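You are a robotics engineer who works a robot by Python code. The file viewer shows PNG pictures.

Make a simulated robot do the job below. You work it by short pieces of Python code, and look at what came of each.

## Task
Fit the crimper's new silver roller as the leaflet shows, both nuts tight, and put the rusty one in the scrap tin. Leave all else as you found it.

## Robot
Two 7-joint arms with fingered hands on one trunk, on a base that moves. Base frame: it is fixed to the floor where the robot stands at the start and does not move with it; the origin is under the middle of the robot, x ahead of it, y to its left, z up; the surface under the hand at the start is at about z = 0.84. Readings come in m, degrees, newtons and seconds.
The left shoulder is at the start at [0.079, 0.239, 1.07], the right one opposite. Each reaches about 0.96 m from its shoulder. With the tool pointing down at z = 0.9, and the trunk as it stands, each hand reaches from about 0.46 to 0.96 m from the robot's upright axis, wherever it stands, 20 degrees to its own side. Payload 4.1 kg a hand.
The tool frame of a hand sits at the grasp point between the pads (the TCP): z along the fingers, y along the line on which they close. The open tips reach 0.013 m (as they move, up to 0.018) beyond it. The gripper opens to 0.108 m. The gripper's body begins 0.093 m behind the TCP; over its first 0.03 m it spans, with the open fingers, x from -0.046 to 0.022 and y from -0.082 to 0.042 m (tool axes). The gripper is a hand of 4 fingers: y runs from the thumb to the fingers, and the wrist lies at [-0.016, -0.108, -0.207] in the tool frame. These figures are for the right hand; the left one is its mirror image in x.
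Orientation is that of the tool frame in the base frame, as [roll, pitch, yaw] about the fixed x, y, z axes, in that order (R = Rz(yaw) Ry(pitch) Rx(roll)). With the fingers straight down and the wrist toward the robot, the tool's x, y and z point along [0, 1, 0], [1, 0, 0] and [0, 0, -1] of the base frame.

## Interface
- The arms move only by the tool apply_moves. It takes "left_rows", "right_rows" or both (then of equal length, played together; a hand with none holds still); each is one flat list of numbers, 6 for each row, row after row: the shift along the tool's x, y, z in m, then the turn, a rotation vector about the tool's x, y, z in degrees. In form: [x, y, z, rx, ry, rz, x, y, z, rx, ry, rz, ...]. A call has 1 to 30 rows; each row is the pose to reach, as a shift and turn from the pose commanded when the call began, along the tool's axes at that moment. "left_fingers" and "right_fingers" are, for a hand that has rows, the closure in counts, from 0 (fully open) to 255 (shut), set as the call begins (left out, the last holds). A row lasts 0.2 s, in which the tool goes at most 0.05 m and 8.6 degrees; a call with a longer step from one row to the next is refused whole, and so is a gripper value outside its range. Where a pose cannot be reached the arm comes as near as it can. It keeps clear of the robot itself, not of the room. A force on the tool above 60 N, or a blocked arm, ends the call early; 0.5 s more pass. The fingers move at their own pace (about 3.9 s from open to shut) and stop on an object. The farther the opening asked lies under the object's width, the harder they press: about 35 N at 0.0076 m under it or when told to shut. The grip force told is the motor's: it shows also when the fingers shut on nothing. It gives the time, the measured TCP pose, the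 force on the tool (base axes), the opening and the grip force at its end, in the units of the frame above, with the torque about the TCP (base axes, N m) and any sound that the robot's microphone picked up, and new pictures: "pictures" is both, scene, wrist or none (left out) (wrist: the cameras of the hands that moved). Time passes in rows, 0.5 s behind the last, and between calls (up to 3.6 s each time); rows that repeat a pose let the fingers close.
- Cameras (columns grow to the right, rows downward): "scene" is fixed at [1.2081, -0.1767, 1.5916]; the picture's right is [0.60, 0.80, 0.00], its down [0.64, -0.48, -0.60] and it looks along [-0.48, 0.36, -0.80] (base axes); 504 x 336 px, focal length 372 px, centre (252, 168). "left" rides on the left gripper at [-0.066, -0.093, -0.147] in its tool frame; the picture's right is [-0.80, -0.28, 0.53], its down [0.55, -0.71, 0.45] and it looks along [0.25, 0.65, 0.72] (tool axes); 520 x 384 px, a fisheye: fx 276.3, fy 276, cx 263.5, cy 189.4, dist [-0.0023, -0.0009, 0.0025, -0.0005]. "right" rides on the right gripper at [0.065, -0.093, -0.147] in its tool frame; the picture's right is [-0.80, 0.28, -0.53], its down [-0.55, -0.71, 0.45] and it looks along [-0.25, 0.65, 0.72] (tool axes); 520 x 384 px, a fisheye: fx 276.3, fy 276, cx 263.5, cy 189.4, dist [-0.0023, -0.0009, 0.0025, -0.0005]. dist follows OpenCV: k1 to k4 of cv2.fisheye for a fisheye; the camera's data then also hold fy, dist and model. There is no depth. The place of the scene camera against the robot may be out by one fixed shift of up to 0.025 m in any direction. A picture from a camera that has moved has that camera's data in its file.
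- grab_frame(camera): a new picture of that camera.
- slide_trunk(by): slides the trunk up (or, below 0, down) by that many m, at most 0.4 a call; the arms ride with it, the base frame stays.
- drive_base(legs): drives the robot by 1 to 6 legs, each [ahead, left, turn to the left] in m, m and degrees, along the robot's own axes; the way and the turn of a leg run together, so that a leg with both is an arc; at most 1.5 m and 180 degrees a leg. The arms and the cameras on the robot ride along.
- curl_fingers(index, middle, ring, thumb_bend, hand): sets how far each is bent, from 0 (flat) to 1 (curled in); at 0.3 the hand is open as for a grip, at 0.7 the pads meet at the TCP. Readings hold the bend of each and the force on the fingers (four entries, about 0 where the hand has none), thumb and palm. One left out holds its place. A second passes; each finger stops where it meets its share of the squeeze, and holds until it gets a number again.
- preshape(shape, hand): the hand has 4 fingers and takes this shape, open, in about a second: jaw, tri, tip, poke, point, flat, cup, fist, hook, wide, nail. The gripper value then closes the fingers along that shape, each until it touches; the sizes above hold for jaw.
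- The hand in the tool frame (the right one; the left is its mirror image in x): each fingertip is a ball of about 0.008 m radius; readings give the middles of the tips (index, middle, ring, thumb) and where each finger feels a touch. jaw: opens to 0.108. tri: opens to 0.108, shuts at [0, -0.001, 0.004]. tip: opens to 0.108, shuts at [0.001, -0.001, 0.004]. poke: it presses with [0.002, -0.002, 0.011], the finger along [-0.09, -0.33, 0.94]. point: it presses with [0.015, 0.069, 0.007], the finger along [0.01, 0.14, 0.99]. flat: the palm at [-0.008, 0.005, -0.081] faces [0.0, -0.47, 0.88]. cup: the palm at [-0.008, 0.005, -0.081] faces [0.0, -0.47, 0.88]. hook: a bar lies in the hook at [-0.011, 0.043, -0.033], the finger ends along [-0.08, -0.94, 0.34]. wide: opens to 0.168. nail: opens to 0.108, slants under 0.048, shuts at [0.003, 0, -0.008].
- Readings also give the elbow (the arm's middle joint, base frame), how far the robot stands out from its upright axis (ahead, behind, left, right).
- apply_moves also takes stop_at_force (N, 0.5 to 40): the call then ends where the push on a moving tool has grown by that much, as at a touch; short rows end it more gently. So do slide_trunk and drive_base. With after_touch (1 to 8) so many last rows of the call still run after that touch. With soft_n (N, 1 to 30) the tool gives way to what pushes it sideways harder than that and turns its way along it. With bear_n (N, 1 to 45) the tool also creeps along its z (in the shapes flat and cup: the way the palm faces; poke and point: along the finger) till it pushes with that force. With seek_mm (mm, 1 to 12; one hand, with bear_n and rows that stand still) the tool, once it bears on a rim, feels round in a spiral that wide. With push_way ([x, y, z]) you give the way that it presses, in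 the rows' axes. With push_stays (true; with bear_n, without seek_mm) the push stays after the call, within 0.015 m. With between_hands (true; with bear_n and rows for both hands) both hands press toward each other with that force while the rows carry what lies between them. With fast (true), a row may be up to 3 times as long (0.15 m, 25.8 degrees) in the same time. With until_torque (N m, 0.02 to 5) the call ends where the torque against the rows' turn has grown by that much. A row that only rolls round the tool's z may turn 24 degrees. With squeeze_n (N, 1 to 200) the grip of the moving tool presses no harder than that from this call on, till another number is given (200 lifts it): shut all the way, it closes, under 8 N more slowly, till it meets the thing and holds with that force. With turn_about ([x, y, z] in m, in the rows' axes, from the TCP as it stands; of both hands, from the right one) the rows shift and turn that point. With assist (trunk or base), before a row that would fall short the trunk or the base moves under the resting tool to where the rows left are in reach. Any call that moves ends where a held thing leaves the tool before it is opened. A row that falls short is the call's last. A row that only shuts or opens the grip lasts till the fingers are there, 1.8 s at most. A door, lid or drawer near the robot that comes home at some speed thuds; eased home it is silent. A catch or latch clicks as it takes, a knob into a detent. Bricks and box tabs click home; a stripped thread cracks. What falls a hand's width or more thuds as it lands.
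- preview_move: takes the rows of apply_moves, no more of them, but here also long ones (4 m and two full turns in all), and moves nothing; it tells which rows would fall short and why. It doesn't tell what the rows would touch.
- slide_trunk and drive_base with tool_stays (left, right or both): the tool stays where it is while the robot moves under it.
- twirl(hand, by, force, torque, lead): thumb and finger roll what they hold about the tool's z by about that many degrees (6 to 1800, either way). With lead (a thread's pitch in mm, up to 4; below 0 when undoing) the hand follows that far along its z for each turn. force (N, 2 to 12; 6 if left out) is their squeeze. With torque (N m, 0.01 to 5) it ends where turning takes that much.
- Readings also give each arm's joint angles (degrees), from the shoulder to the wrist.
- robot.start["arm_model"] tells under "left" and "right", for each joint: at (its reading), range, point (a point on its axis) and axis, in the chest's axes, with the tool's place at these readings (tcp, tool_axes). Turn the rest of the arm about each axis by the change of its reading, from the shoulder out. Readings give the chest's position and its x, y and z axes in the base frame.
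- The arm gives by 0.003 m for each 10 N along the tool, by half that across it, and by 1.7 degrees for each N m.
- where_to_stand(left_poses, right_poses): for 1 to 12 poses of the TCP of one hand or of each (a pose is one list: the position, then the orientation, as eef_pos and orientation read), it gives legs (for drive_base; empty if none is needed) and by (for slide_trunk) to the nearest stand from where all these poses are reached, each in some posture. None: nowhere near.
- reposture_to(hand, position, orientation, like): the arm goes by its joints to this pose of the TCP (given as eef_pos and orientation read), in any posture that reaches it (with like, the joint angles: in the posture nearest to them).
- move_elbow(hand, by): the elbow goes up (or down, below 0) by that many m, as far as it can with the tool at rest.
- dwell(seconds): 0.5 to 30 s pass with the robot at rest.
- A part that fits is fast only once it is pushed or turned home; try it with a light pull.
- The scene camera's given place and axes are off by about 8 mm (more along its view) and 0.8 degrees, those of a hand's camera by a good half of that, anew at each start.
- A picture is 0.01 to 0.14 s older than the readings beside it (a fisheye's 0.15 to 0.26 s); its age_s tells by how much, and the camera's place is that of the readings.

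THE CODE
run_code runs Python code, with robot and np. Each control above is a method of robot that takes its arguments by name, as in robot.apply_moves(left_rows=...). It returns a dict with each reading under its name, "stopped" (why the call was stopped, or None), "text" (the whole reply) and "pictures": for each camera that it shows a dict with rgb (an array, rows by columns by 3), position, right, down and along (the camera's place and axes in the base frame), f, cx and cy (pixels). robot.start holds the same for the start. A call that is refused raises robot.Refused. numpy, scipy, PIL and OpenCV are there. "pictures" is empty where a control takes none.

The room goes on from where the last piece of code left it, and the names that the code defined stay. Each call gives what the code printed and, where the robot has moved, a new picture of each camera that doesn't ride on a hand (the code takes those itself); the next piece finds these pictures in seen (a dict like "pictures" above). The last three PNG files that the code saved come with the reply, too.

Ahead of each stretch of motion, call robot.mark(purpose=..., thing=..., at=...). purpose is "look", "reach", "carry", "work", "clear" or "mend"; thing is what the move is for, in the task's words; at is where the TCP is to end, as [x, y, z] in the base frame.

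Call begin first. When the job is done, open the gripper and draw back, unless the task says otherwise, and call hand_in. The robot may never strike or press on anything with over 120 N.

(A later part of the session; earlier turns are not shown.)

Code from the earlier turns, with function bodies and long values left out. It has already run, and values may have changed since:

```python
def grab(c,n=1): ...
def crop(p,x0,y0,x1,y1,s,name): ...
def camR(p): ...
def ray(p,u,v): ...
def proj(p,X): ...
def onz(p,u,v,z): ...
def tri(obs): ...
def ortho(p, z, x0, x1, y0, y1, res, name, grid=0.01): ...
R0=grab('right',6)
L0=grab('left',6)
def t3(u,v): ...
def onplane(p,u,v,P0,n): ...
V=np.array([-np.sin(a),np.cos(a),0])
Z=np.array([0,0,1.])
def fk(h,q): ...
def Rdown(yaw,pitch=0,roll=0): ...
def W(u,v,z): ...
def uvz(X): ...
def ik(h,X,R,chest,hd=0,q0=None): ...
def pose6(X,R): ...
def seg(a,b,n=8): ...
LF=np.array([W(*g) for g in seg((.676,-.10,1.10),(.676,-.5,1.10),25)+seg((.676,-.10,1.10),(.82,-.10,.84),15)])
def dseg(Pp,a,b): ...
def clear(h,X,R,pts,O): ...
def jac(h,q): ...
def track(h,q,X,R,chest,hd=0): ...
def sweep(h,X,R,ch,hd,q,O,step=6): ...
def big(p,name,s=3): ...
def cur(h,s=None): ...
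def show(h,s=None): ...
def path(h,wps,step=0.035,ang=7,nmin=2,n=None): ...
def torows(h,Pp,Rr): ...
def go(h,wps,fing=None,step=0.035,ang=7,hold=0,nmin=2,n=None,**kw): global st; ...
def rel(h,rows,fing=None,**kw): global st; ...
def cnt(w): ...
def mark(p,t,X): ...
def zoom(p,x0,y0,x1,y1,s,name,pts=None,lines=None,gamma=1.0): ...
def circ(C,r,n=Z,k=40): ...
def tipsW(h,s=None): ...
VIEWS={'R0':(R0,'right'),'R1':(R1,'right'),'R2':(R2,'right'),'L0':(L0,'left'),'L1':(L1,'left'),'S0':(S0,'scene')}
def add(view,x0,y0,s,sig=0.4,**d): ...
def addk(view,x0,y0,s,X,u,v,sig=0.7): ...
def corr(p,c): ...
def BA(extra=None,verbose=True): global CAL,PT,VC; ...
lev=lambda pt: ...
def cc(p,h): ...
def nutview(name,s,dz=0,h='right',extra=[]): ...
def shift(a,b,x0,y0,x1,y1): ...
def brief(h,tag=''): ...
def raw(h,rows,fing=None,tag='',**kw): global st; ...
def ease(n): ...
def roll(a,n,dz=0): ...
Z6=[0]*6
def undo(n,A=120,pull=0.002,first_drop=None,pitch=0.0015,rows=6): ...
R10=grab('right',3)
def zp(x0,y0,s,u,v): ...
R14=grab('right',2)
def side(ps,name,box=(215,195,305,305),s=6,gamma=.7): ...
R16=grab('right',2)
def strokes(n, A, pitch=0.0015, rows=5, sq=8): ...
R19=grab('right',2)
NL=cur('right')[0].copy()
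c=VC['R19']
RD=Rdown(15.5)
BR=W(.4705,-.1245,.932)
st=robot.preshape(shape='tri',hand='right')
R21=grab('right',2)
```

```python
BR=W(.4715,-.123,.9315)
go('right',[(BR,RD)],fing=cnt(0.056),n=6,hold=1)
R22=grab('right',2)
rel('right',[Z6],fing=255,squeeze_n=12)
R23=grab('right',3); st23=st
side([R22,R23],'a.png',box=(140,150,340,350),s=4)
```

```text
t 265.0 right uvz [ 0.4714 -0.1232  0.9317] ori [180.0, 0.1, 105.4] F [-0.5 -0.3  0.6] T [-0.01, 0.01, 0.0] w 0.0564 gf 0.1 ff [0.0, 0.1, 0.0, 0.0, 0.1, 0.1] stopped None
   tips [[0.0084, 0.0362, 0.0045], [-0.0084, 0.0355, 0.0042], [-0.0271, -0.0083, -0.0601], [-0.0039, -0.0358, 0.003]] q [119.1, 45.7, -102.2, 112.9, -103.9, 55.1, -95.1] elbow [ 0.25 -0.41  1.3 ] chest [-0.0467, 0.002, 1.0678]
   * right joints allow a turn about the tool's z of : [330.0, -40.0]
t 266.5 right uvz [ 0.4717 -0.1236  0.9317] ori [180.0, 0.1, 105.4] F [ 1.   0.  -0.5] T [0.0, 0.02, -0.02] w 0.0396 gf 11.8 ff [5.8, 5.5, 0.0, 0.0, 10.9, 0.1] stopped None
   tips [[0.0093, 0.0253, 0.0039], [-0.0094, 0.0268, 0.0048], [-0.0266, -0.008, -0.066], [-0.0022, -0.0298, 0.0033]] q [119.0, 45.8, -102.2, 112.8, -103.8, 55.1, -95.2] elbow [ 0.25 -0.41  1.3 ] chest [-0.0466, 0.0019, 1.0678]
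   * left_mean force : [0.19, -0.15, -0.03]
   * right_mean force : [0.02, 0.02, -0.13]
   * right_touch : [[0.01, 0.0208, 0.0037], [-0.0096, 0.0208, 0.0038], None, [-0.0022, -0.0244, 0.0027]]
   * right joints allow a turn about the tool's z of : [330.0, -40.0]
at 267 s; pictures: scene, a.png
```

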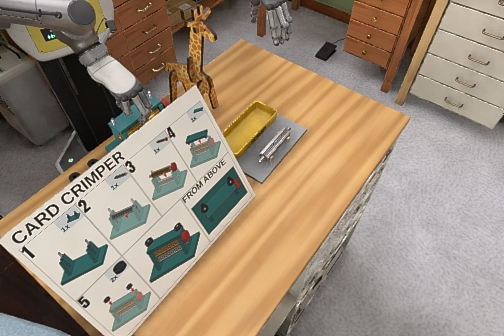

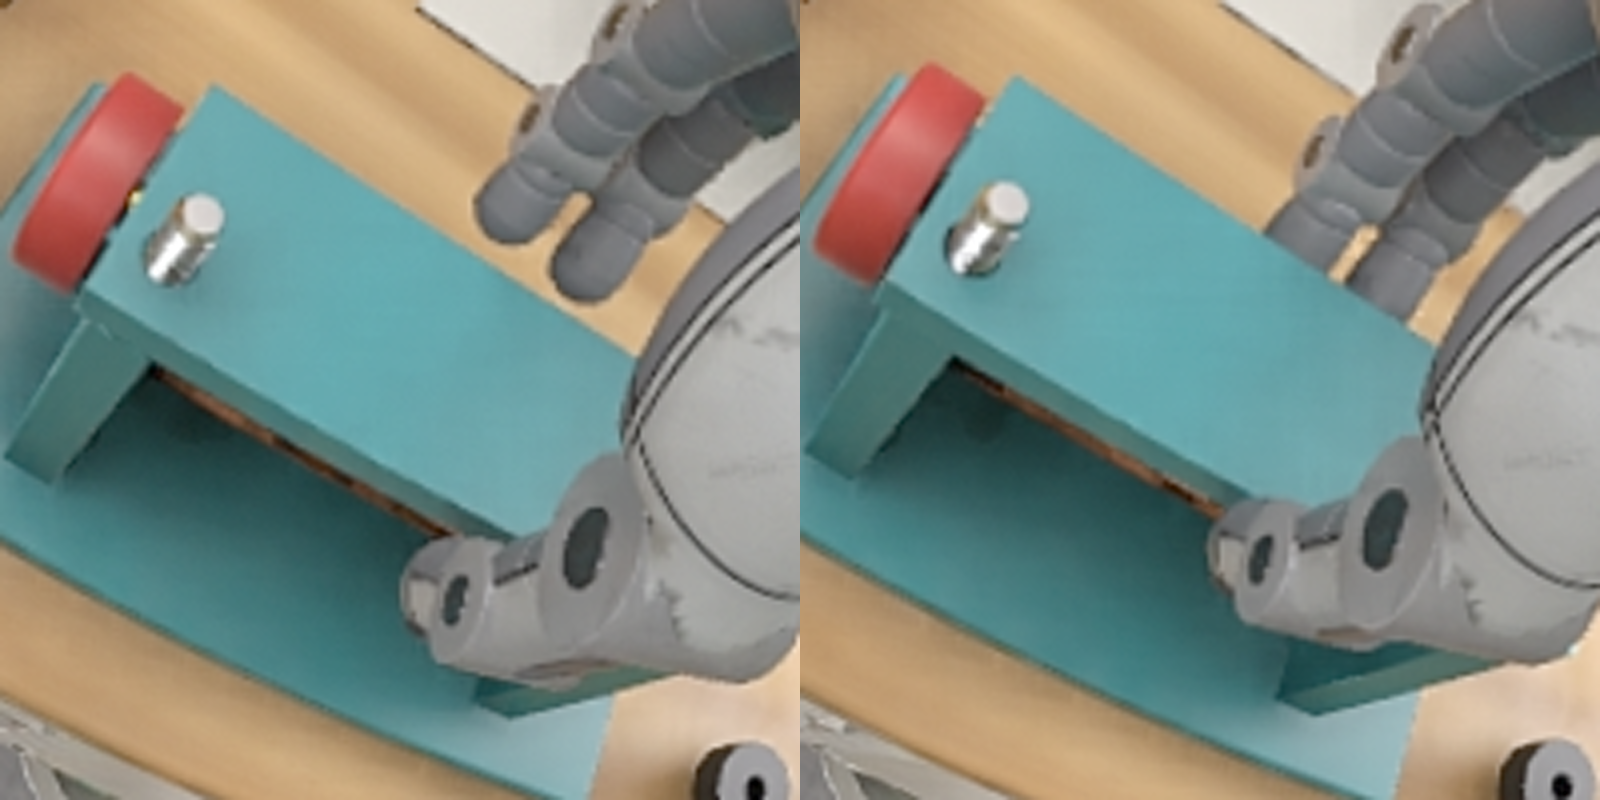

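```python
BT=W(.456,-.296,.862); mark('carry','top bar',BT)
raw('right',[[0,0,-0.005*k] for k in range(1,10)],stop_at_force=9,tag='lift')
R24=grab('right',3); st24=st
side([R23,R24],'a.png',box=(120,150,340,370),s=4); zoom(grab('scene'),80,60,190,160,10,'b.png')
```

```text
lift t 268.8 [ 0.4719 -0.1248  0.9786] ori [-180.0, 0.0, 105.9] F [-1.1  0.3 -0.7] Tz 0.02 w 0.0393 ff 5.9 11.8 touch [[0.0089, 0.0212, 0.004], [-0.0089, 0.0206, 0.004], [-0.0013, -0.0236, 0.0029]]  []
at 269 s; pictures: scene, a.png, b.png
```

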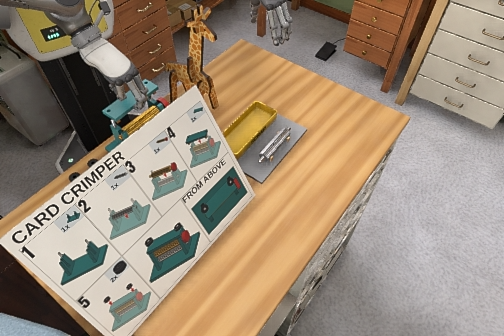

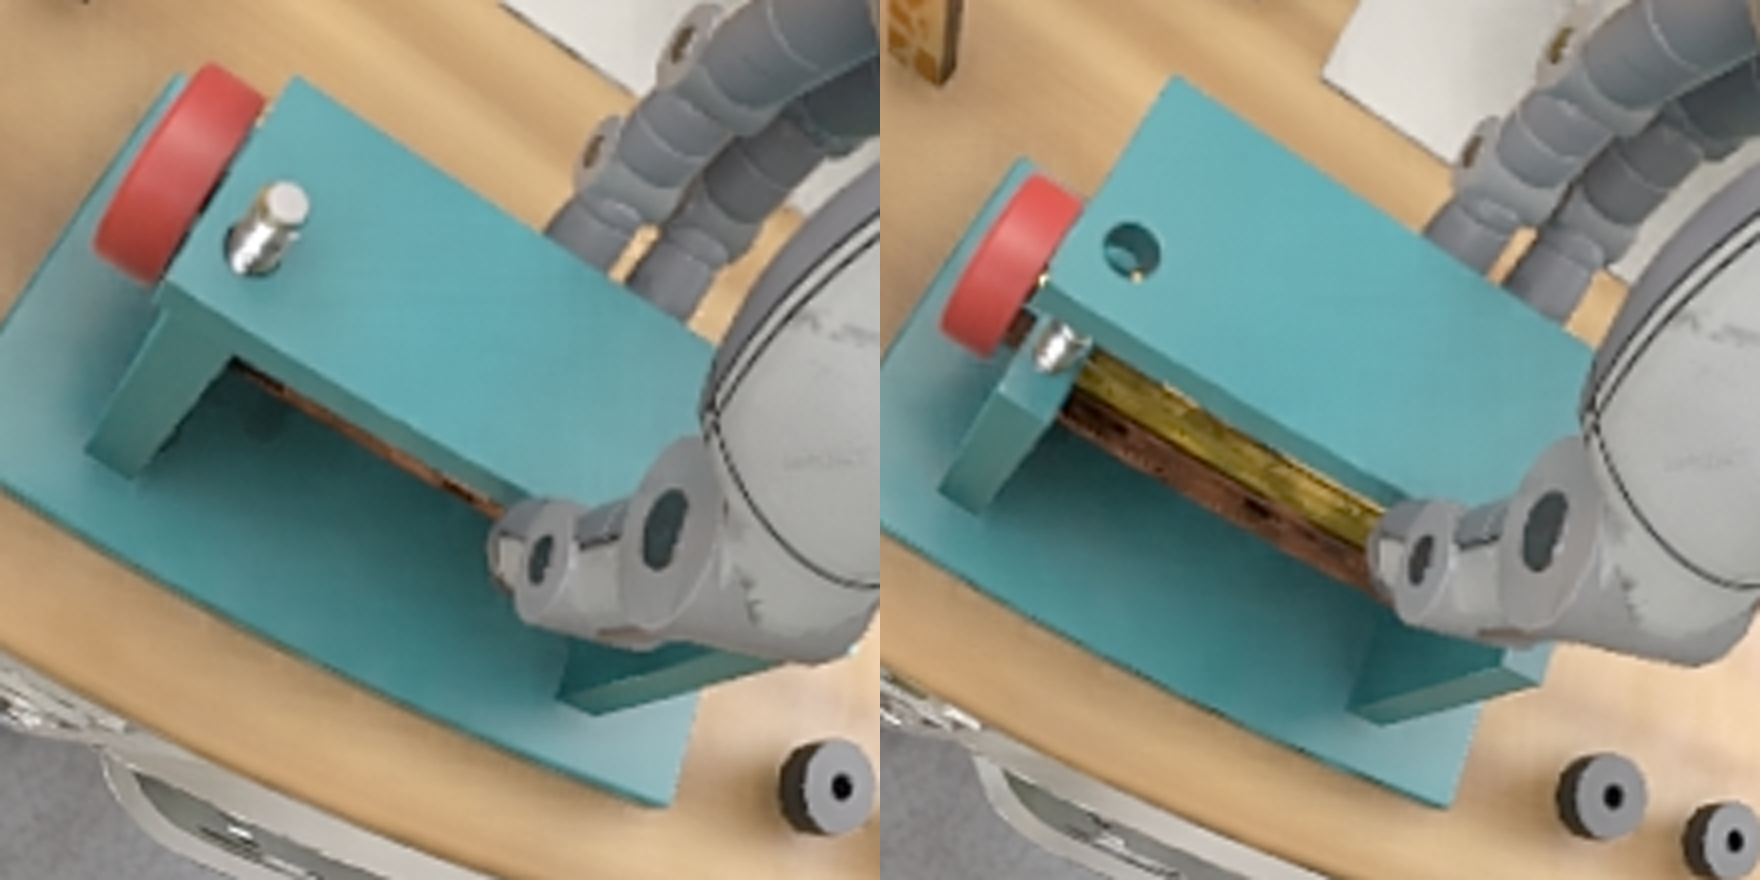

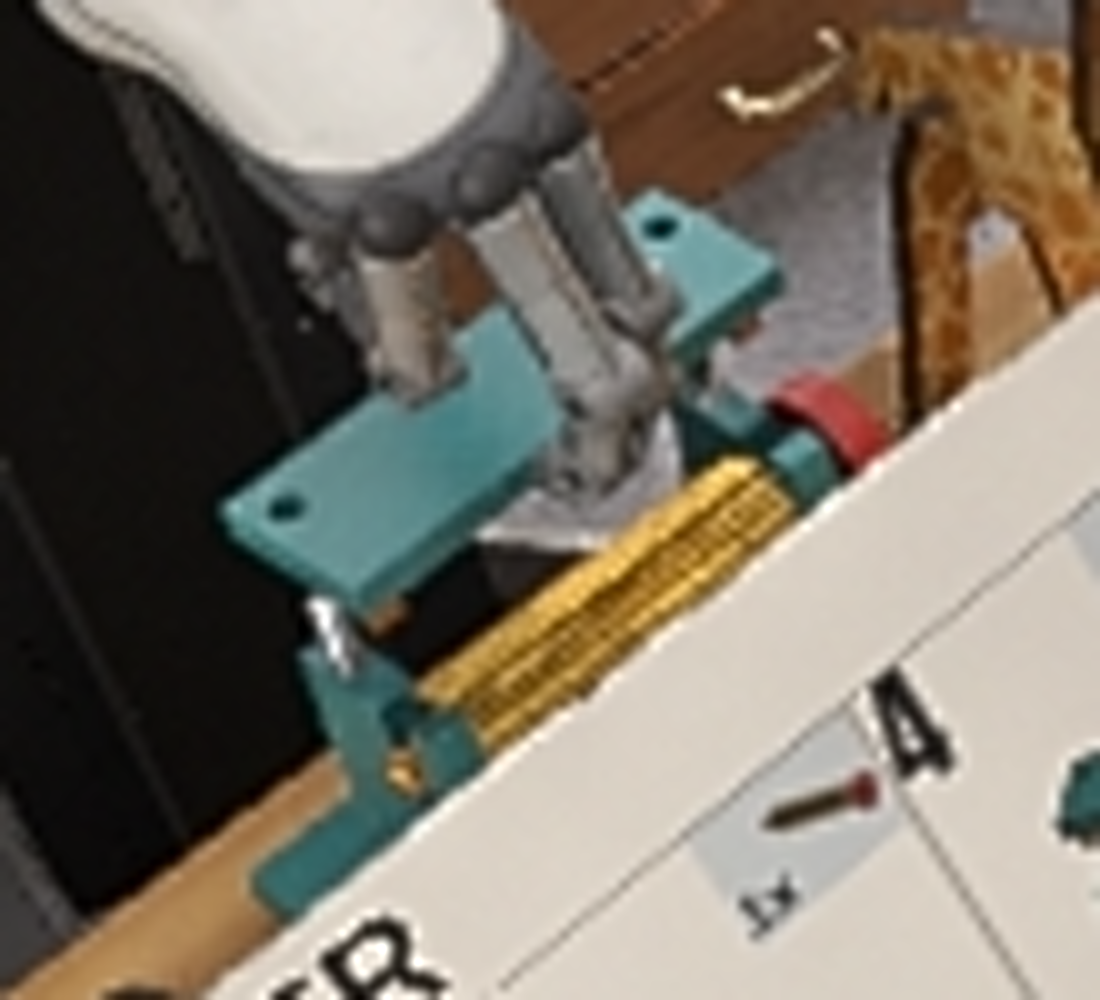

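```python
go('right',[(W(.465,-.21,.985),RD),(W(.4578,-.288,.96),RD),(W(.457,-.296,.91),RD),(W(.457,-.296,.874),RD)],step=0.03)
raw('right',[[0,0,0.002*k] for k in range(1,9)],stop_at_force=3,tag='down')
R25=grab('right',3); st25=st; big(R25,'a.png')
```

```text
t 271.3 right uvz [ 0.455  -0.2947  0.873 ] ori [180.0, 0.1, 105.4] F [ 0.5 -0.9 -1.3] T [0.0, 0.02, -0.01] w 0.0389 gf 12.0 ff [6.2, 5.3, 0.1, 0.1, 11.5, 0.1] stopped None
   tips [[0.0092, 0.0257, 0.0036], [-0.0094, 0.0268, 0.0048], [-0.0272, -0.0049, -0.0712], [-0.0022, -0.0298, 0.0033]] q [108.8, 67.6, -109.3, 117.4, -112.0, 44.6, -110.5] elbow [ 0.16 -0.53  1.25] chest [-0.0456, 0.0014, 1.0678]
   * right_touch : [[0.009, 0.0207, 0.0037], [-0.0091, 0.0205, 0.0043], None, [-0.0029, -0.024, 0.0028]]
   * right joints allow a turn about the tool's z of : [330.0, -20.0]
down t 273.2 [ 0.456  -0.2956  0.8643] ori [180.0, 0.1, 105.4] F [-0.8  0.1  0. ] Tz -0.01 w 0.0384 ff 5.9 11.5 touch [[0.0095, 0.0213, 0.0051], [-0.0088, 0.0214, 0.0039], [-0.0021, -0.0243, 0.0021]] stopped in row 7 (right hand): the force on the tool changed by as much as was asked; the commanded pose now lies on the row's line, as far along as the tool got []
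at 273 s; pictures: scene, a.png
```

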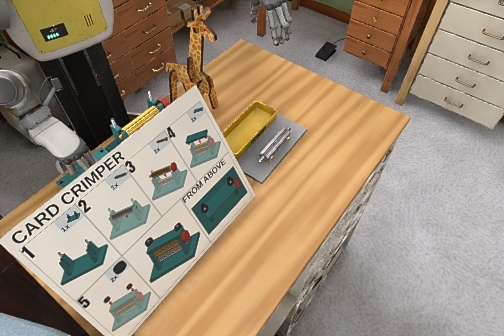

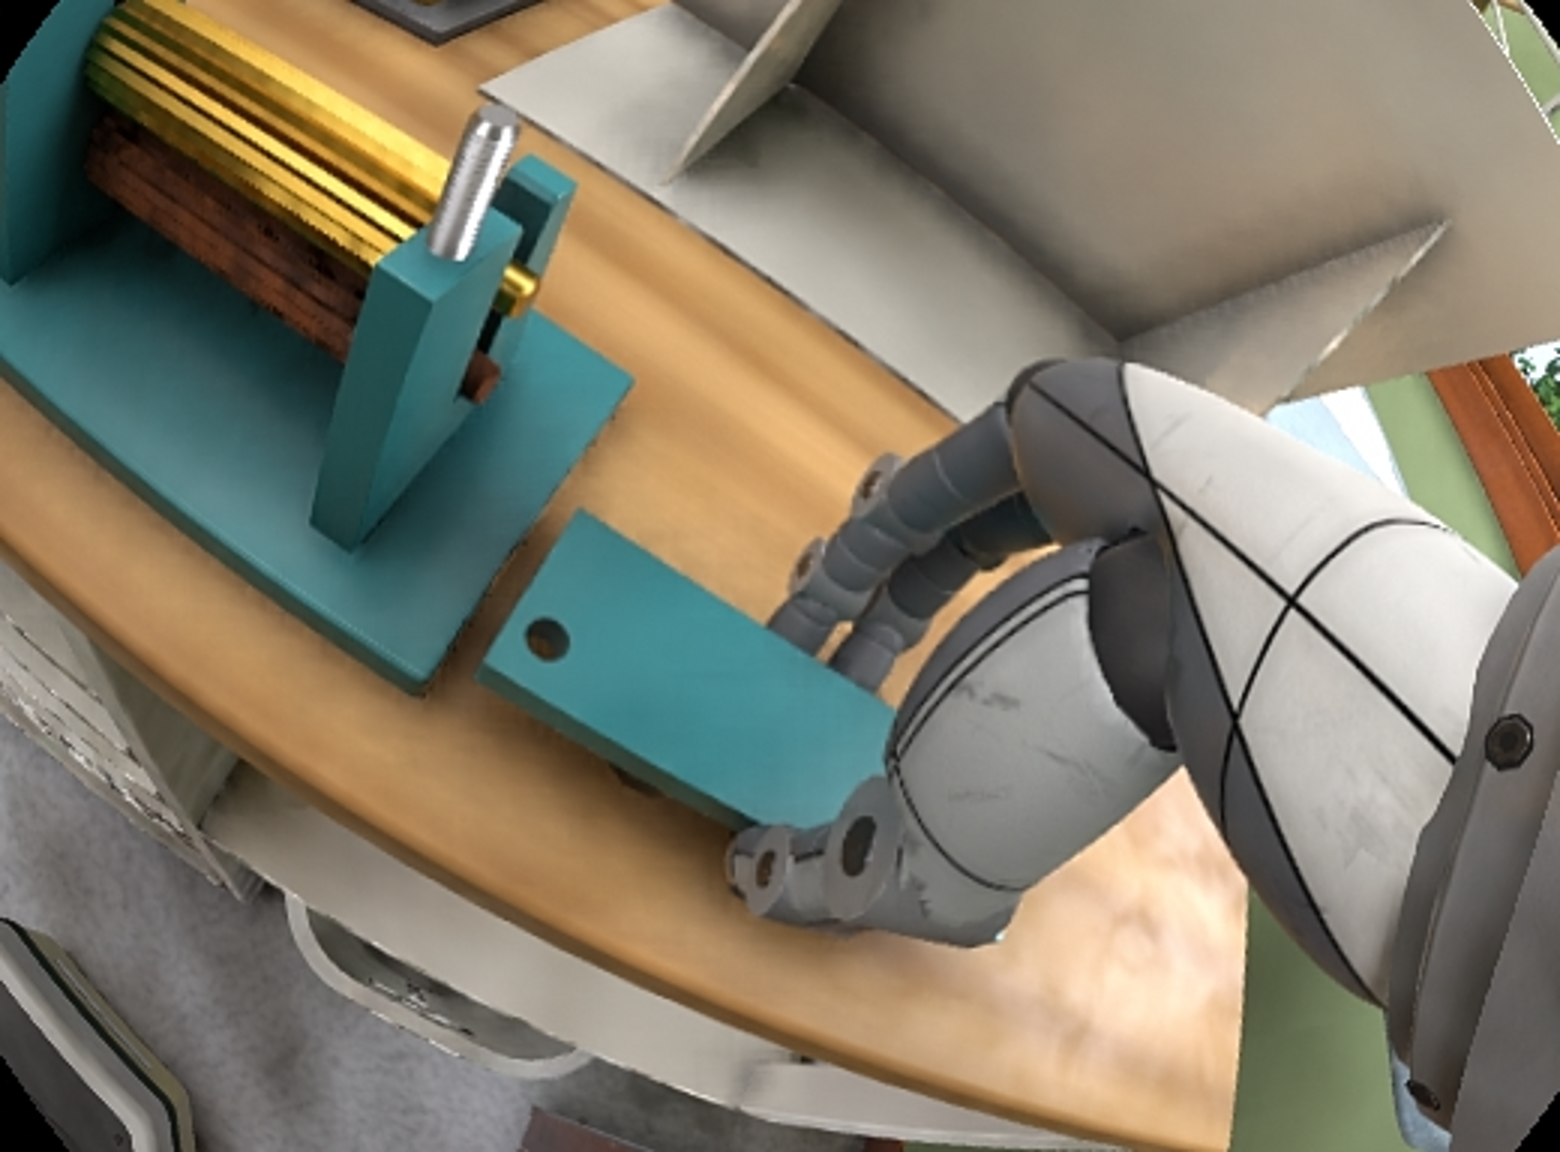

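```python
BT=cur('right')[0].copy()
mark('clear','top bar',BT+Z*.05)
raw('right',[Z6],fing=cnt(0.056),tag='open')
R26=grab('right',3); st26=st
BS=W(.4822,-.118,.906); mark('reach','brass roller',BS)
go('right',[(W(.456,-.2956,.91),RD),(W(.462,-.265,.975),RD),(W(.478,-.16,.985),RD),(W(.4822,-.118,.945),RD)],hold=1)
R27=grab('right',3); st27=st
side([R25,R26],'a.png',box=(140,150,340,350),s=4)
c=cc(R27,'right')
def cyl(C,ax,L,r,c):
    ax=ax/np.linalg.norm(ax); n=np.cross(ax,C-c['position']); n/=np.linalg.norm(n)
    return [circ(C+ax*L/2,r,ax),circ(C-ax*L/2,r,ax),seg(C-ax*L/2+n*r,C+ax*L/2+n*r),seg(C-ax*L/2-n*r,C+ax*L/2-n*r)]
zoom(c,120,160,320,350,7,'b.png',pts=[PT['sL'],PT['sR'],PT['pL'],PT['pRi']],lines=cyl(W(.4812,-.125,.9025),V,.104,.014,c))
```

```text
open t 274.8 [ 0.456  -0.2956  0.864 ] ori [180.0, 0.1, 105.4] F [0.1 0.  0.3] Tz -0.01 w 0.0559 ff 0.0 0.0 touch []  []
t 277.4 right uvz [ 0.4827 -0.1184  0.9468] ori [180.0, 0.1, 105.4] F [-0.2  0.4 -0.6] T [0.01, 0.0, 0.01] w 0.0559 gf 0.1 ff [0.0, 0.0, 0.0, 0.0, 0.0, 0.0] stopped None
   tips [[0.0108, 0.0351, 0.004], [-0.0092, 0.0368, 0.0043], [-0.027, -0.0079, -0.06], [-0.0042, -0.0363, 0.0036]] q [120.0, 45.1, -102.0, 110.0, -101.0, 55.0, -98.0] elbow [ 0.25 -0.4   1.31] chest [-0.046, 0.0014, 1.0685]
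   * right joints allow a turn about the tool's z of : [330.0, -40.0]
at 277 s; pictures: scene, a.png, b.png
```

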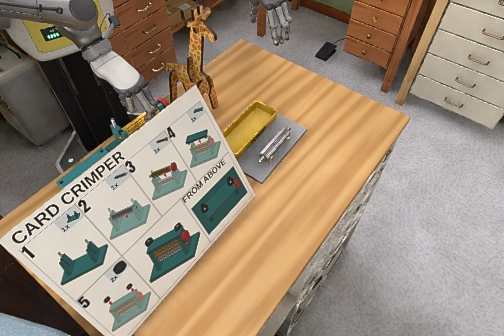

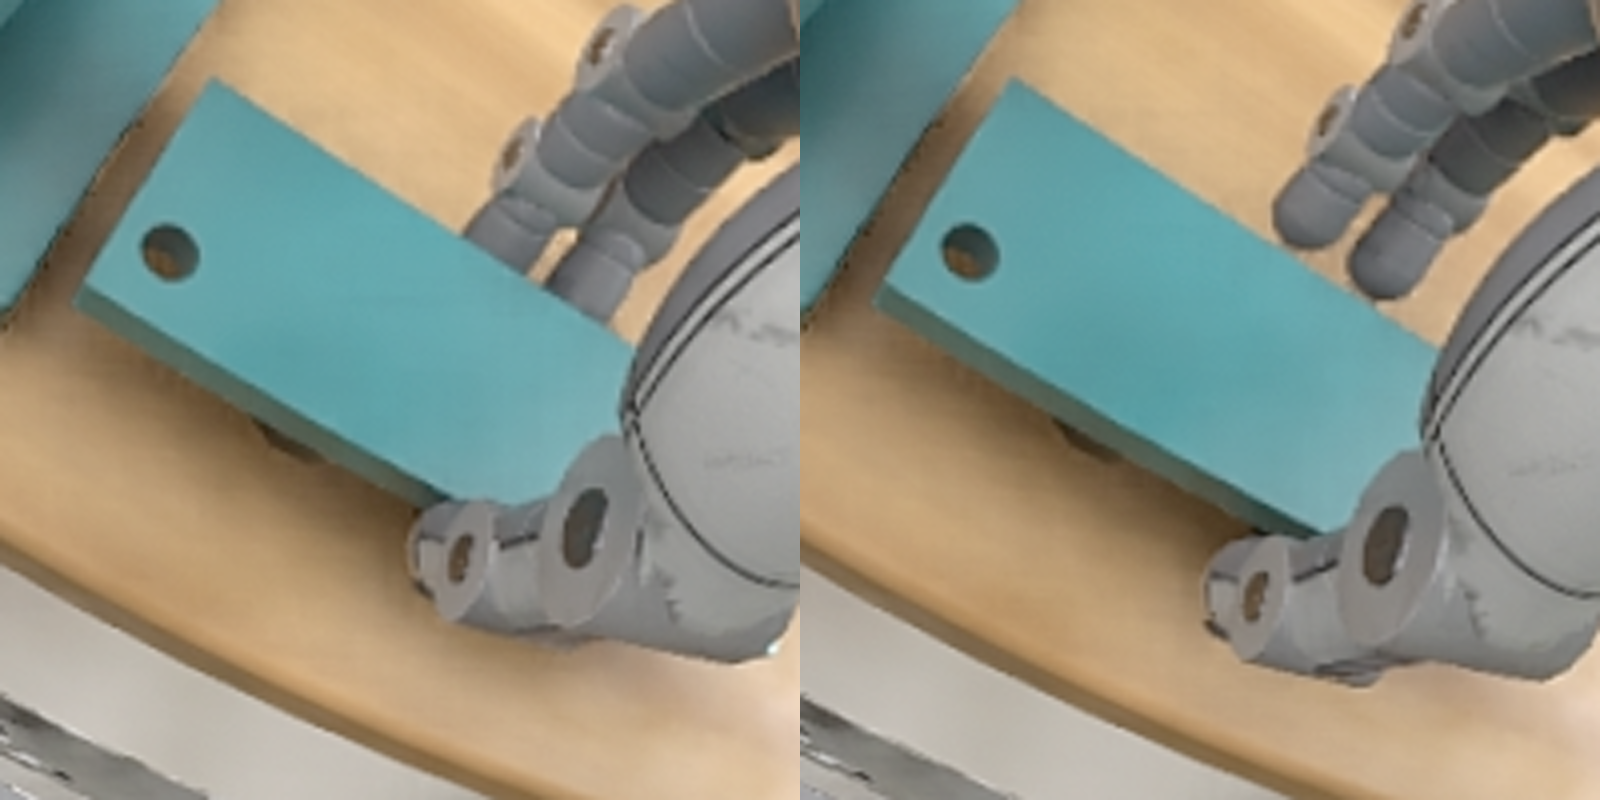

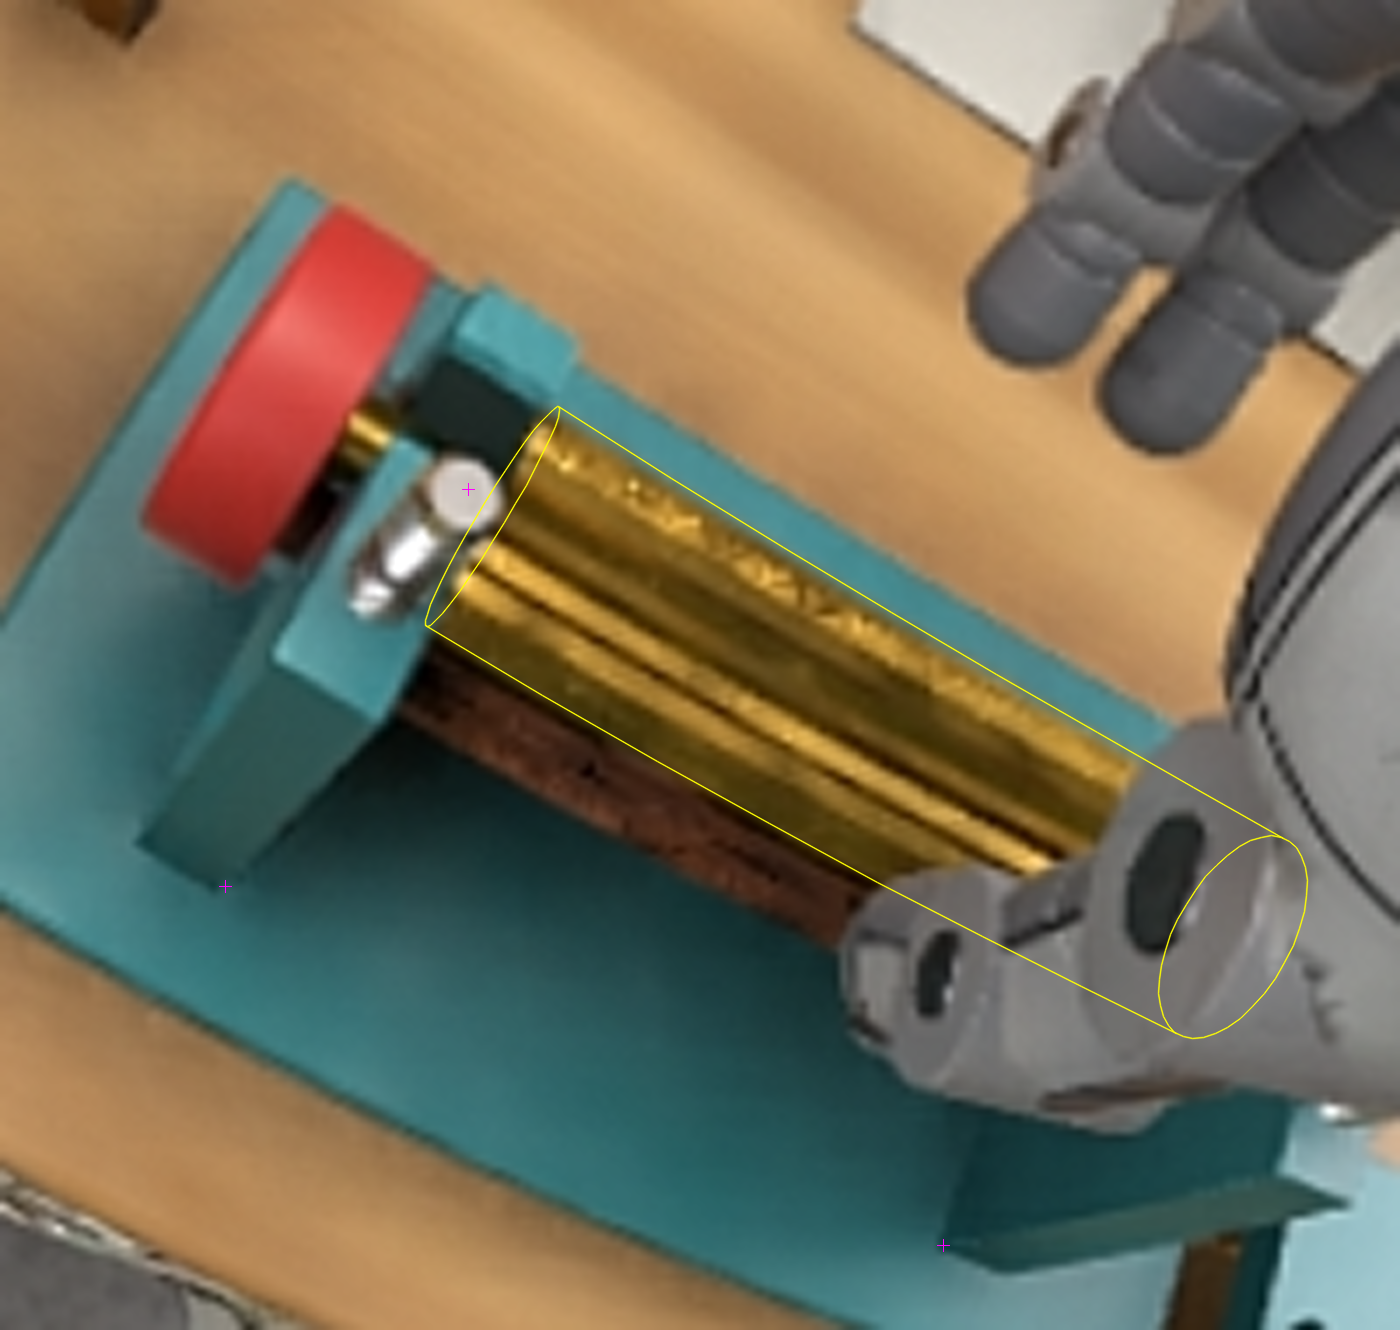

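```python
go('right',[(W(.4822,-.118,.9060),RD)],fing=cnt(0.04),n=5)
rel('right',[Z6],fing=255,squeeze_n=16)
R28=grab('right',3); st28=st
zoom(cc(R28,'right'),120,140,320,350,6,'b.png',pts=[PT['sL'],PT['sR'],PT['pL'],PT['pRi']])
```

```text
t 278.7 right uvz [ 0.4816 -0.1171  0.9034] ori [180.0, 0.1, 105.4] F [ 0.6 -0.3 -0.1] T [0.03, -0.03, 0.04] w 0.0401 gf 0.1 ff [0.0, 0.0, 0.0, 0.0, 0.1, 0.0] stopped None
   tips [[0.0086, 0.0281, 0.0041], [-0.0092, 0.0274, 0.0039], [-0.027, -0.0079, -0.06], [-0.0018, -0.0279, 0.0026]] q [117.3, 42.3, -103.9, 111.1, -107.0, 53.8, -92.3] elbow [ 0.27 -0.4   1.29] chest [-0.0457, 0.0017, 1.0683]
   * right joints allow a turn about the tool's z of : [330.0, -40.0]
t 280.2 right uvz [ 0.4817 -0.1173  0.903 ] ori [180.0, 0.1, 105.4] F [ 0.7 -0.2  0.6] T [0.05, -0.01, -0.01] w 0.023 gf 15.9 ff [6.6, 7.0, 0.1, 0.1, 14.3, 0.1] stopped None
   tips [[0.0088, 0.0174, 0.0039], [-0.0087, 0.0171, 0.0044], [-0.0268, -0.008, -0.065], [-0.0007, -0.0201, 0.0032]] q [117.3, 42.3, -103.9, 111.1, -107.1, 53.8, -92.3] elbow [ 0.27 -0.4   1.29] chest [-0.0457, 0.0017, 1.0683]
   * left_mean force : [0.18, -0.09, -0.21]
   * right_mean force : [0.07, 0.34, 0.2]
   * right_touch : [[0.0093, 0.0124, 0.0024], [-0.0087, 0.0117, 0.0024], None, [-0.0011, -0.015, 0.0027]]
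   * right joints allow a turn about the tool's z of : [330.0, -40.0]
at 280 s; pictures: scene, b.png
```

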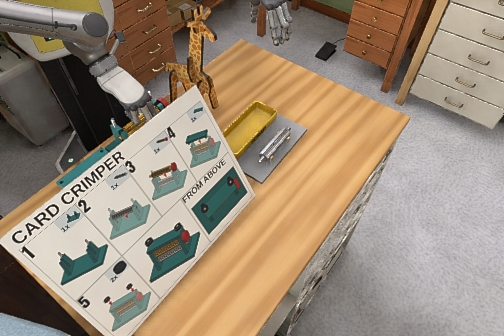

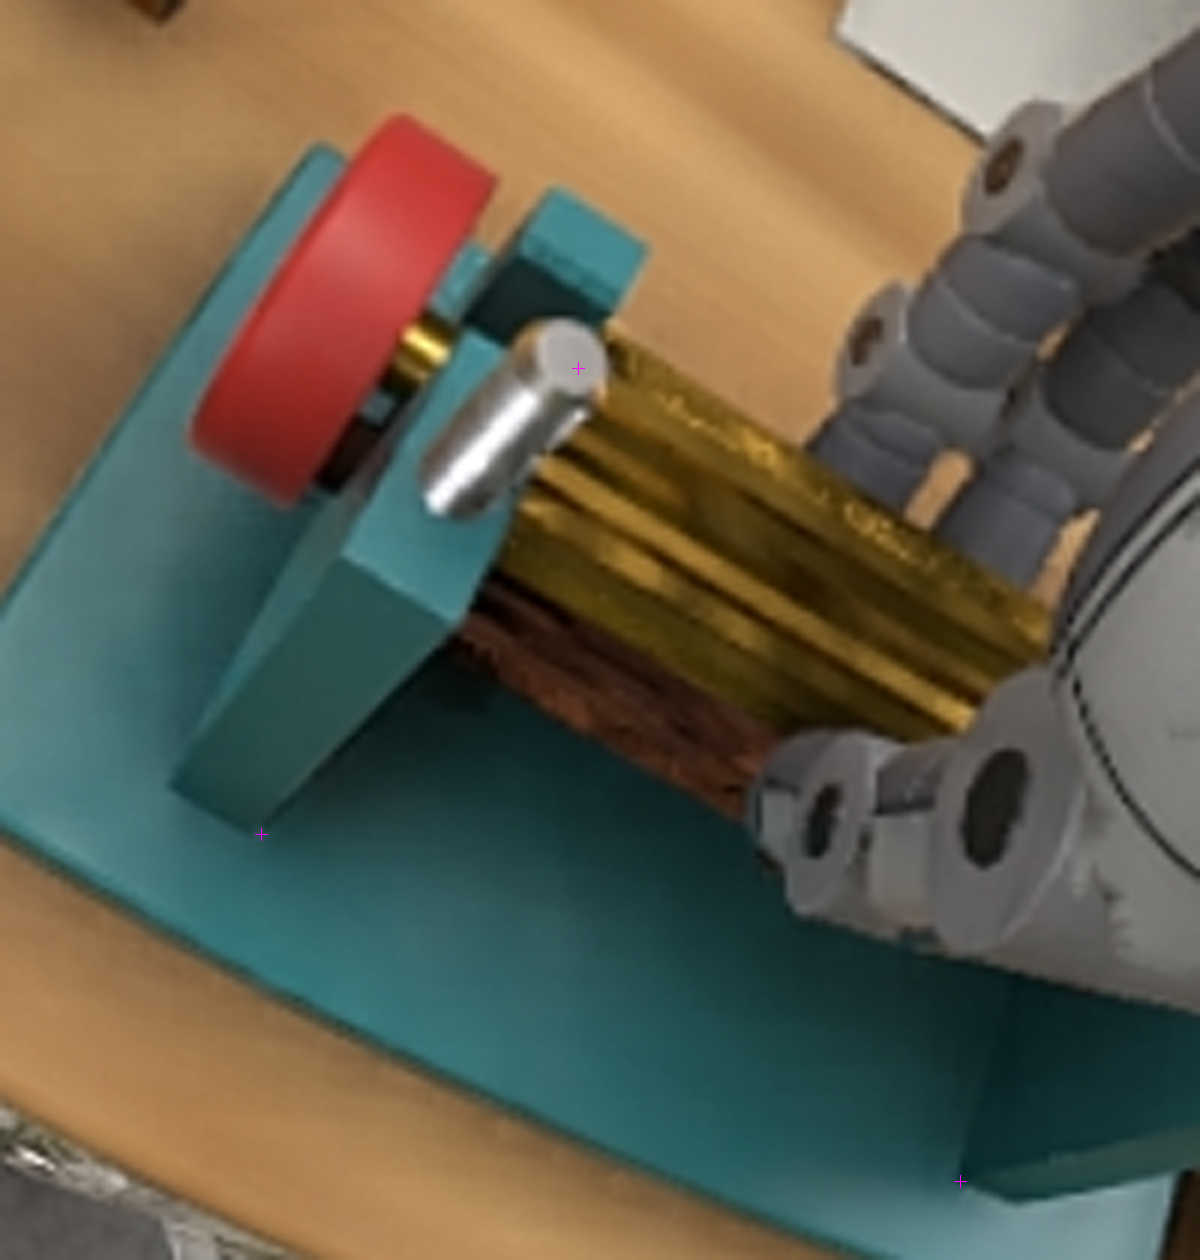

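```python
def camat(h,X,R):
    p=dict(R0 if h=='right' else L0); X0,Rr=cur(h,robot.start); M=R@Rr.T
    p['position']=X+M@(p['position']-X0)
    for k in ('right','down','along'): p[k]=M@p[k]
    return cc(p,h)
WAIT=W(.47,-.36,.955)
print(proj(camat('right',WAIT,RD),np.array([W(.481,-.185,.92),W(.481,-.185,.96),W(.481,-.065,.92),W(.481,-.195,.877)])))
mark('carry','brass roller',WAIT)
raw('right',[[0,0,-0.005*k] for k in range(1,9)],stop_at_force=12,tag='lift')
R29=grab('right',3); st29=st
side([R28,R29],'a.png',box=(120,140,320,350),s=4)
```

```text
[[ 67.3621 125.3529]
 [ 67.7048  88.4096]
 [ -8.3879  63.2746]
 [ 76.282  161.4638]]
lift t 282.3 [ 0.4837 -0.1166  0.945 ] ori [180.0, 0.2, 105.4] F [ 0.  -0.2 -2.7] Tz -0.01 w 0.0218 ff 6.9 14.3 touch [[0.0093, 0.012, 0.0029], [-0.0089, 0.0118, 0.0013], [-0.0017, -0.0143, 0.003]]  []
at 282 s; pictures: scene, a.png
```

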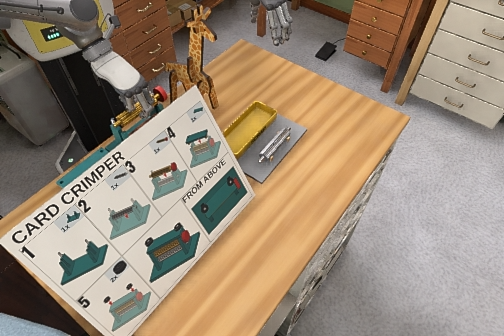

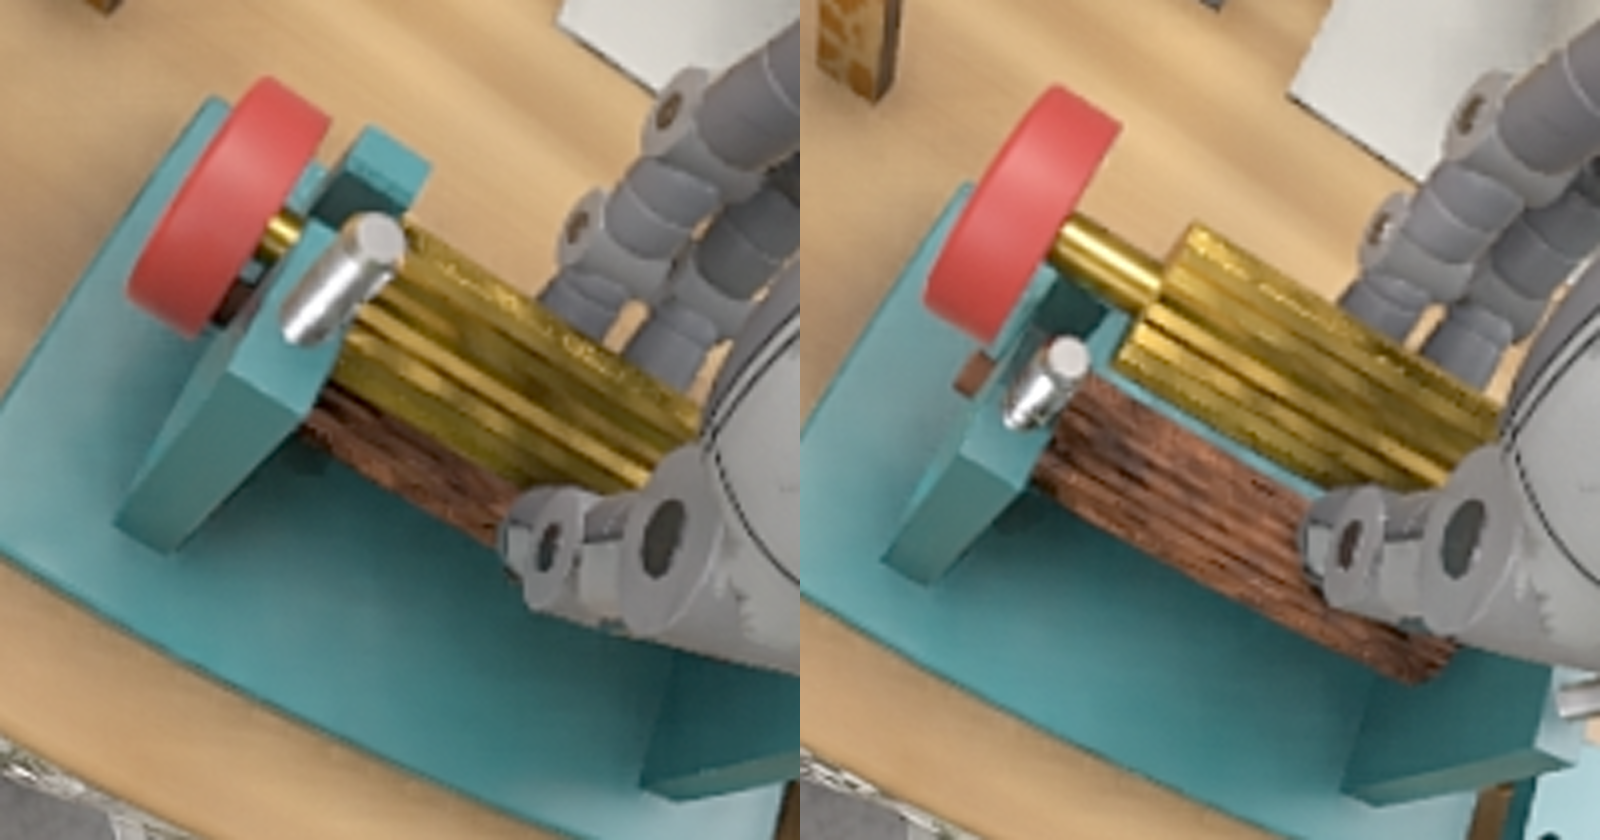

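```python
G=seg((.495,.04,.99),(.535,.04,1.10))+seg((.535,.04,1.10),(.55,.04,1.14),3)+seg((.555,.04,.97),(.565,.04,1.10))+seg((.56,.04,1.14),(.615,.04,1.108))+seg((.565,.04,1.10),(.61,.04,1.095),4)+seg((.555,-.006,1.14),(.555,.086,1.14))+[np.array([.565,.028,1.176]),np.array([.565,.052,1.176])]+seg((.40,.04,.95),(.495,.04,.995))+seg((.548,-.002,.84),(.548,.01,.96))+seg((.548,.082,.84),(.548,.07,.96))+seg((.446,-.002,.84),(.446,.01,.95))+seg((.446,.082,.84),(.446,.07,.95))+seg((.52,.012,.97),(.525,.012,1.02),3)+seg((.52,.068,.97),(.525,.068,1.02),3)+[np.array([.578,.04,.97])]
G=np.array([W(*g) for g in G])
def sim(h,wps,verbose=True,**kw):
    Pp,Rr=path(h,wps,**kw); q=np.array(st[h+'_joint angles']); q2=q.copy(); ch=np.array(st['chest position'])
    for X,R in zip(Pp,Rr):
        q,pts=track(h,q,X,R,ch); q2,e,pts2=ik(h,X,R,ch,q0=q2)
        print(uvz(X).round(3),q.round(0),'G',clear(h,X,R,pts,G).min().round(3),'L',clear(h,X,R,pts,LF).min().round(2),'|',q2.round(0),'G',clear(h,X,R,pts2,G).min().round(3))
    print(robot.preview_move(**{h+'_rows':torows(h,Pp,Rr)})['text'].split('\n')[0])
wl=[(W(.50,.20,1.12),Rdown(8)),(W(.455,.05,1.16),RD),(W(.468,-.095,1.12),RD),(W(.482,-.127,1.03),RD)]
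sim('left',wl)
c=VC['S0']; zoom(c,150,0,230,120,8,'a.png',pts=G)
```

```text
[0.561 0.274 1.016] [ 27.  76.   6. 132.  74. -98.  48.] G 0.155 L 0.35 | [ 28. 102. -11. 133.  82. -69.  53.] G 0.155
[0.55  0.265 1.039] [  32.   77.    5.  134.   77. -101.   52.] G 0.152 L 0.35 | [ 34. 103. -13. 134.  84. -73.  56.] G 0.152
[0.537 0.253 1.062] [  37.   79.    4.  135.   80. -104.   56.] G 0.139 L 0.34 | [ 44. 103. -18. 135.  87. -77.  59.] G 0.139
[0.524 0.238 1.085] [  44.   80.    0.  136.   84. -107.   61.] G 0.124 L 0.33 | [ 59. 102. -28. 137.  90. -81.  63.] G 0.124
[0.512 0.22  1.105] [  52.   80.   -4.  137.   87. -110.   67.] G 0.108 L 0.32 | [ 78. 101. -43. 138.  92. -84.  67.] G 0.108
[0.5  0.2  1.12] [  60.   79.   -8.  137.   89. -113.   73.] G 0.091 L 0.31 | [ 97. 100. -60. 139.  93. -86.  72.] G 0.091
[0.488 0.175 1.132] [  68.   76.  -13.  138.   91. -117.   80.] G 0.073 L 0.3 | [110.  96. -69. 140.  95. -88.  78.] G 0.073
[0.475 0.143 1.144] [  76.   72.  -19.  138.   94. -121.   88.] G 0.057 L 0.28 | [119.  91. -75. 140.  97. -90.  85.] G 0.057
[0.464 0.108 1.153] [  83.   66.  -24.  138.   96. -124.   96.] G 0.049 L 0.26 | [125.  85. -80. 139.  99. -90.  92.] G 0.049
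[0.456 0.071 1.159] [  89.   61.  -28.  136.   96. -126.  102.] G 0.053 L 0.25 | [129.  79. -83. 137. 100. -91.  98.] G 0.053
[0.455 0.037 1.16 ] [  92.   56.  -33.  134.   95. -127.  107.] G 0.05 L 0.23 | [131.  73. -85. 135. 100. -90. 102.] G 0.05
[ 0.457 -0.001  1.155] [  94.   51.  -37.  131.   91. -127.  109.] G 0.051 L 0.2 | [132.  67. -87. 132. 100. -89. 105.] G 0.051
[ 0.46  -0.038  1.146] [  95.   46.  -41.  128.   88. -127.  110.] G 0.047 L 0.18 | [132.  61. -88. 129.  98. -87. 108.] G 0.047
[ 0.464 -0.07   1.135] [  96.   42.  -44.  126.   84. -126.  110.] G 0.056 L 0.17 | [132.  56. -89. 127.  97. -86. 110.] G 0.056
[ 0.467 -0.092  1.122] [  96.   39.  -47.  124.   81. -125.  111.] G 0.066 L 0.16 | [131.  53. -90. 125.  95. -85. 112.] G 0.066
[ 0.471 -0.106  1.106] [  95.   37.  -49.  123.   78. -124.  111.] G 0.07 L 0.15 | [129.  50. -91. 124.  93. -84. 114.] G 0.073
[ 0.475 -0.117  1.081] [  93.   36.  -51.  123.   75. -123.  111.] G 0.057 L 0.14 | [127.  48. -92. 124.  91. -83. 116.] G 0.077
[ 0.478 -0.124  1.055] [  91.   35.  -54.  124.   72. -121.  112.] G 0.047 L 0.14 | [125.  46. -94. 125.  87. -82. 118.] G 0.08
[ 0.482 -0.127  1.03 ] [  89.   35.  -56.  124.   69. -120.  112.] G 0.042 L 0.13 | [123.  45. -95. 126.  84. -82. 121.] G 0.083
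left hand would fall short: row 15, 16, 17, 18, 19 (row 15: the arm would meet the other arm; short by 0.014 m and 0.0 degrees; the last pose is in reach with the trunk moved by 0.2 m; with assist the robot looks for a place from which the rows are in reach)
at 282 s; pictures: scene, a.png
```

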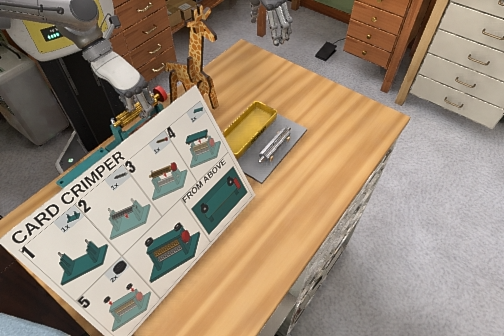

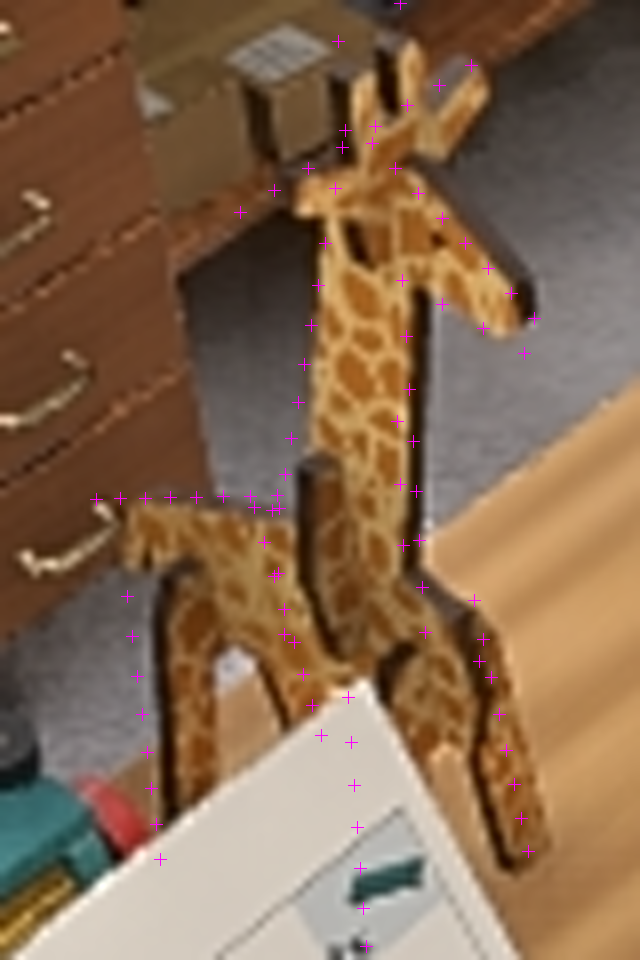

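```python
st=robot.preshape(shape='tri',hand='left')
def go2(wl,wr,lf=None,rf=None,ldelay=0,rdelay=0,lkw={},rkw={},hold=0,preview=True,**kw):
    global st
    rl=[0.]*6*ldelay+torows('left',*path('left',wl,**lkw)); rr=[0.]*6*rdelay+torows('right',*path('right',wr,**rkw))
    n=max(len(rl),len(rr))//6+hold; rl+=rl[-6:]*(n-len(rl)//6); rr+=rr[-6:]*(n-len(rr)//6)
    t=robot.preview_move(left_rows=rl,right_rows=rr)['text'].split('\n')[0]; print(n,t)
    if 'every row' not in t: return
    a={}
    if lf is not None: a['left_fingers']=lf
    if rf is not None: a['right_fingers']=rf
    st=robot.apply_moves(left_rows=rl,right_rows=rr,**a,**kw); show('left'); show('right')
RU=W(.482,-.126,.878); mark('reach','rusty roller',RU)
wl=[(W(.50,.20,1.12),Rdown(8)),(W(.455,.05,1.16),RD),(W(.468,-.095,1.12),RD),(W(.482,-.126,1.0),RD)]
wr=[(W(.484,-.122,.988),RD),(W(.482,-.20,1.0),RD),(W(.475,-.30,.99),RD),(WAIT,RD)]
go2(wl,wr,lf=cnt(0.05),rkw=dict(step=0.025),hold=1)
L2=grab('left',3); R30=grab('right',3); stL2=st; big(L2,'a.png'); big(R30,'b.png')
```

```text
21 every row is in reach
t 288.6 left uvz [ 0.4781 -0.1264  0.9995] ori [179.9, -0.3, 105.5] F [ 0.6 -0.1 -0.6] T [-0.02, 0.02, -0.02] w 0.0501 gf 0.0 ff [0.0, 0.0, 0.1, 0.0, 0.1, 0.1] stopped None
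   tips [[-0.0098, 0.0322, 0.0038], [0.0086, 0.0328, 0.0042], [0.0269, -0.0081, -0.0598], [0.0025, -0.0332, 0.0023]] q [107.8, 43.6, -81.4, 128.3, 76.6, -95.8, 122.0] elbow [0.45 0.22 1.24] chest [-0.0448, -0.0017, 1.0688]
   * right_touch : [[0.0095, 0.0134, 0.0029], [-0.01, 0.0126, 0.0023], None, [-0.0012, -0.0152, 0.003]]
   * left joints allow a turn about the tool's z of : [270.0, -90.0]
   * right joints allow a turn about the tool's z of : [340.0, -20.0]
t 288.6 right uvz [ 0.4704 -0.3611  0.9529] ori [179.9, -0.6, 105.6] F [ 0.7  0.3 -2. ] T [-0.04, -0.02, 0.0] w 0.0217 gf 15.9 ff [7.0, 6.4, 0.0, 0.1, 13.8, 0.0] stopped None
   tips [[0.0088, 0.0174, 0.0039], [-0.0106, 0.016, 0.0041], [-0.0277, -0.0044, -0.071], [-0.0007, -0.0201, 0.0032]] q [111.6, 78.2, -107.3, 109.4, -92.1, 45.0, -137.6] elbow [ 0.1  -0.56  1.25] chest [-0.0448, -0.0017, 1.0688]
   * right_touch : [[0.0095, 0.0134, 0.0029], [-0.01, 0.0126, 0.0023], None, [-0.0012, -0.0152, 0.003]]
   * left joints allow a turn about the tool's z of : [270.0, -90.0]
   * right joints allow a turn about the tool's z of : [340.0, -20.0]
at 289 s; pictures: scene, a.png, b.png
```

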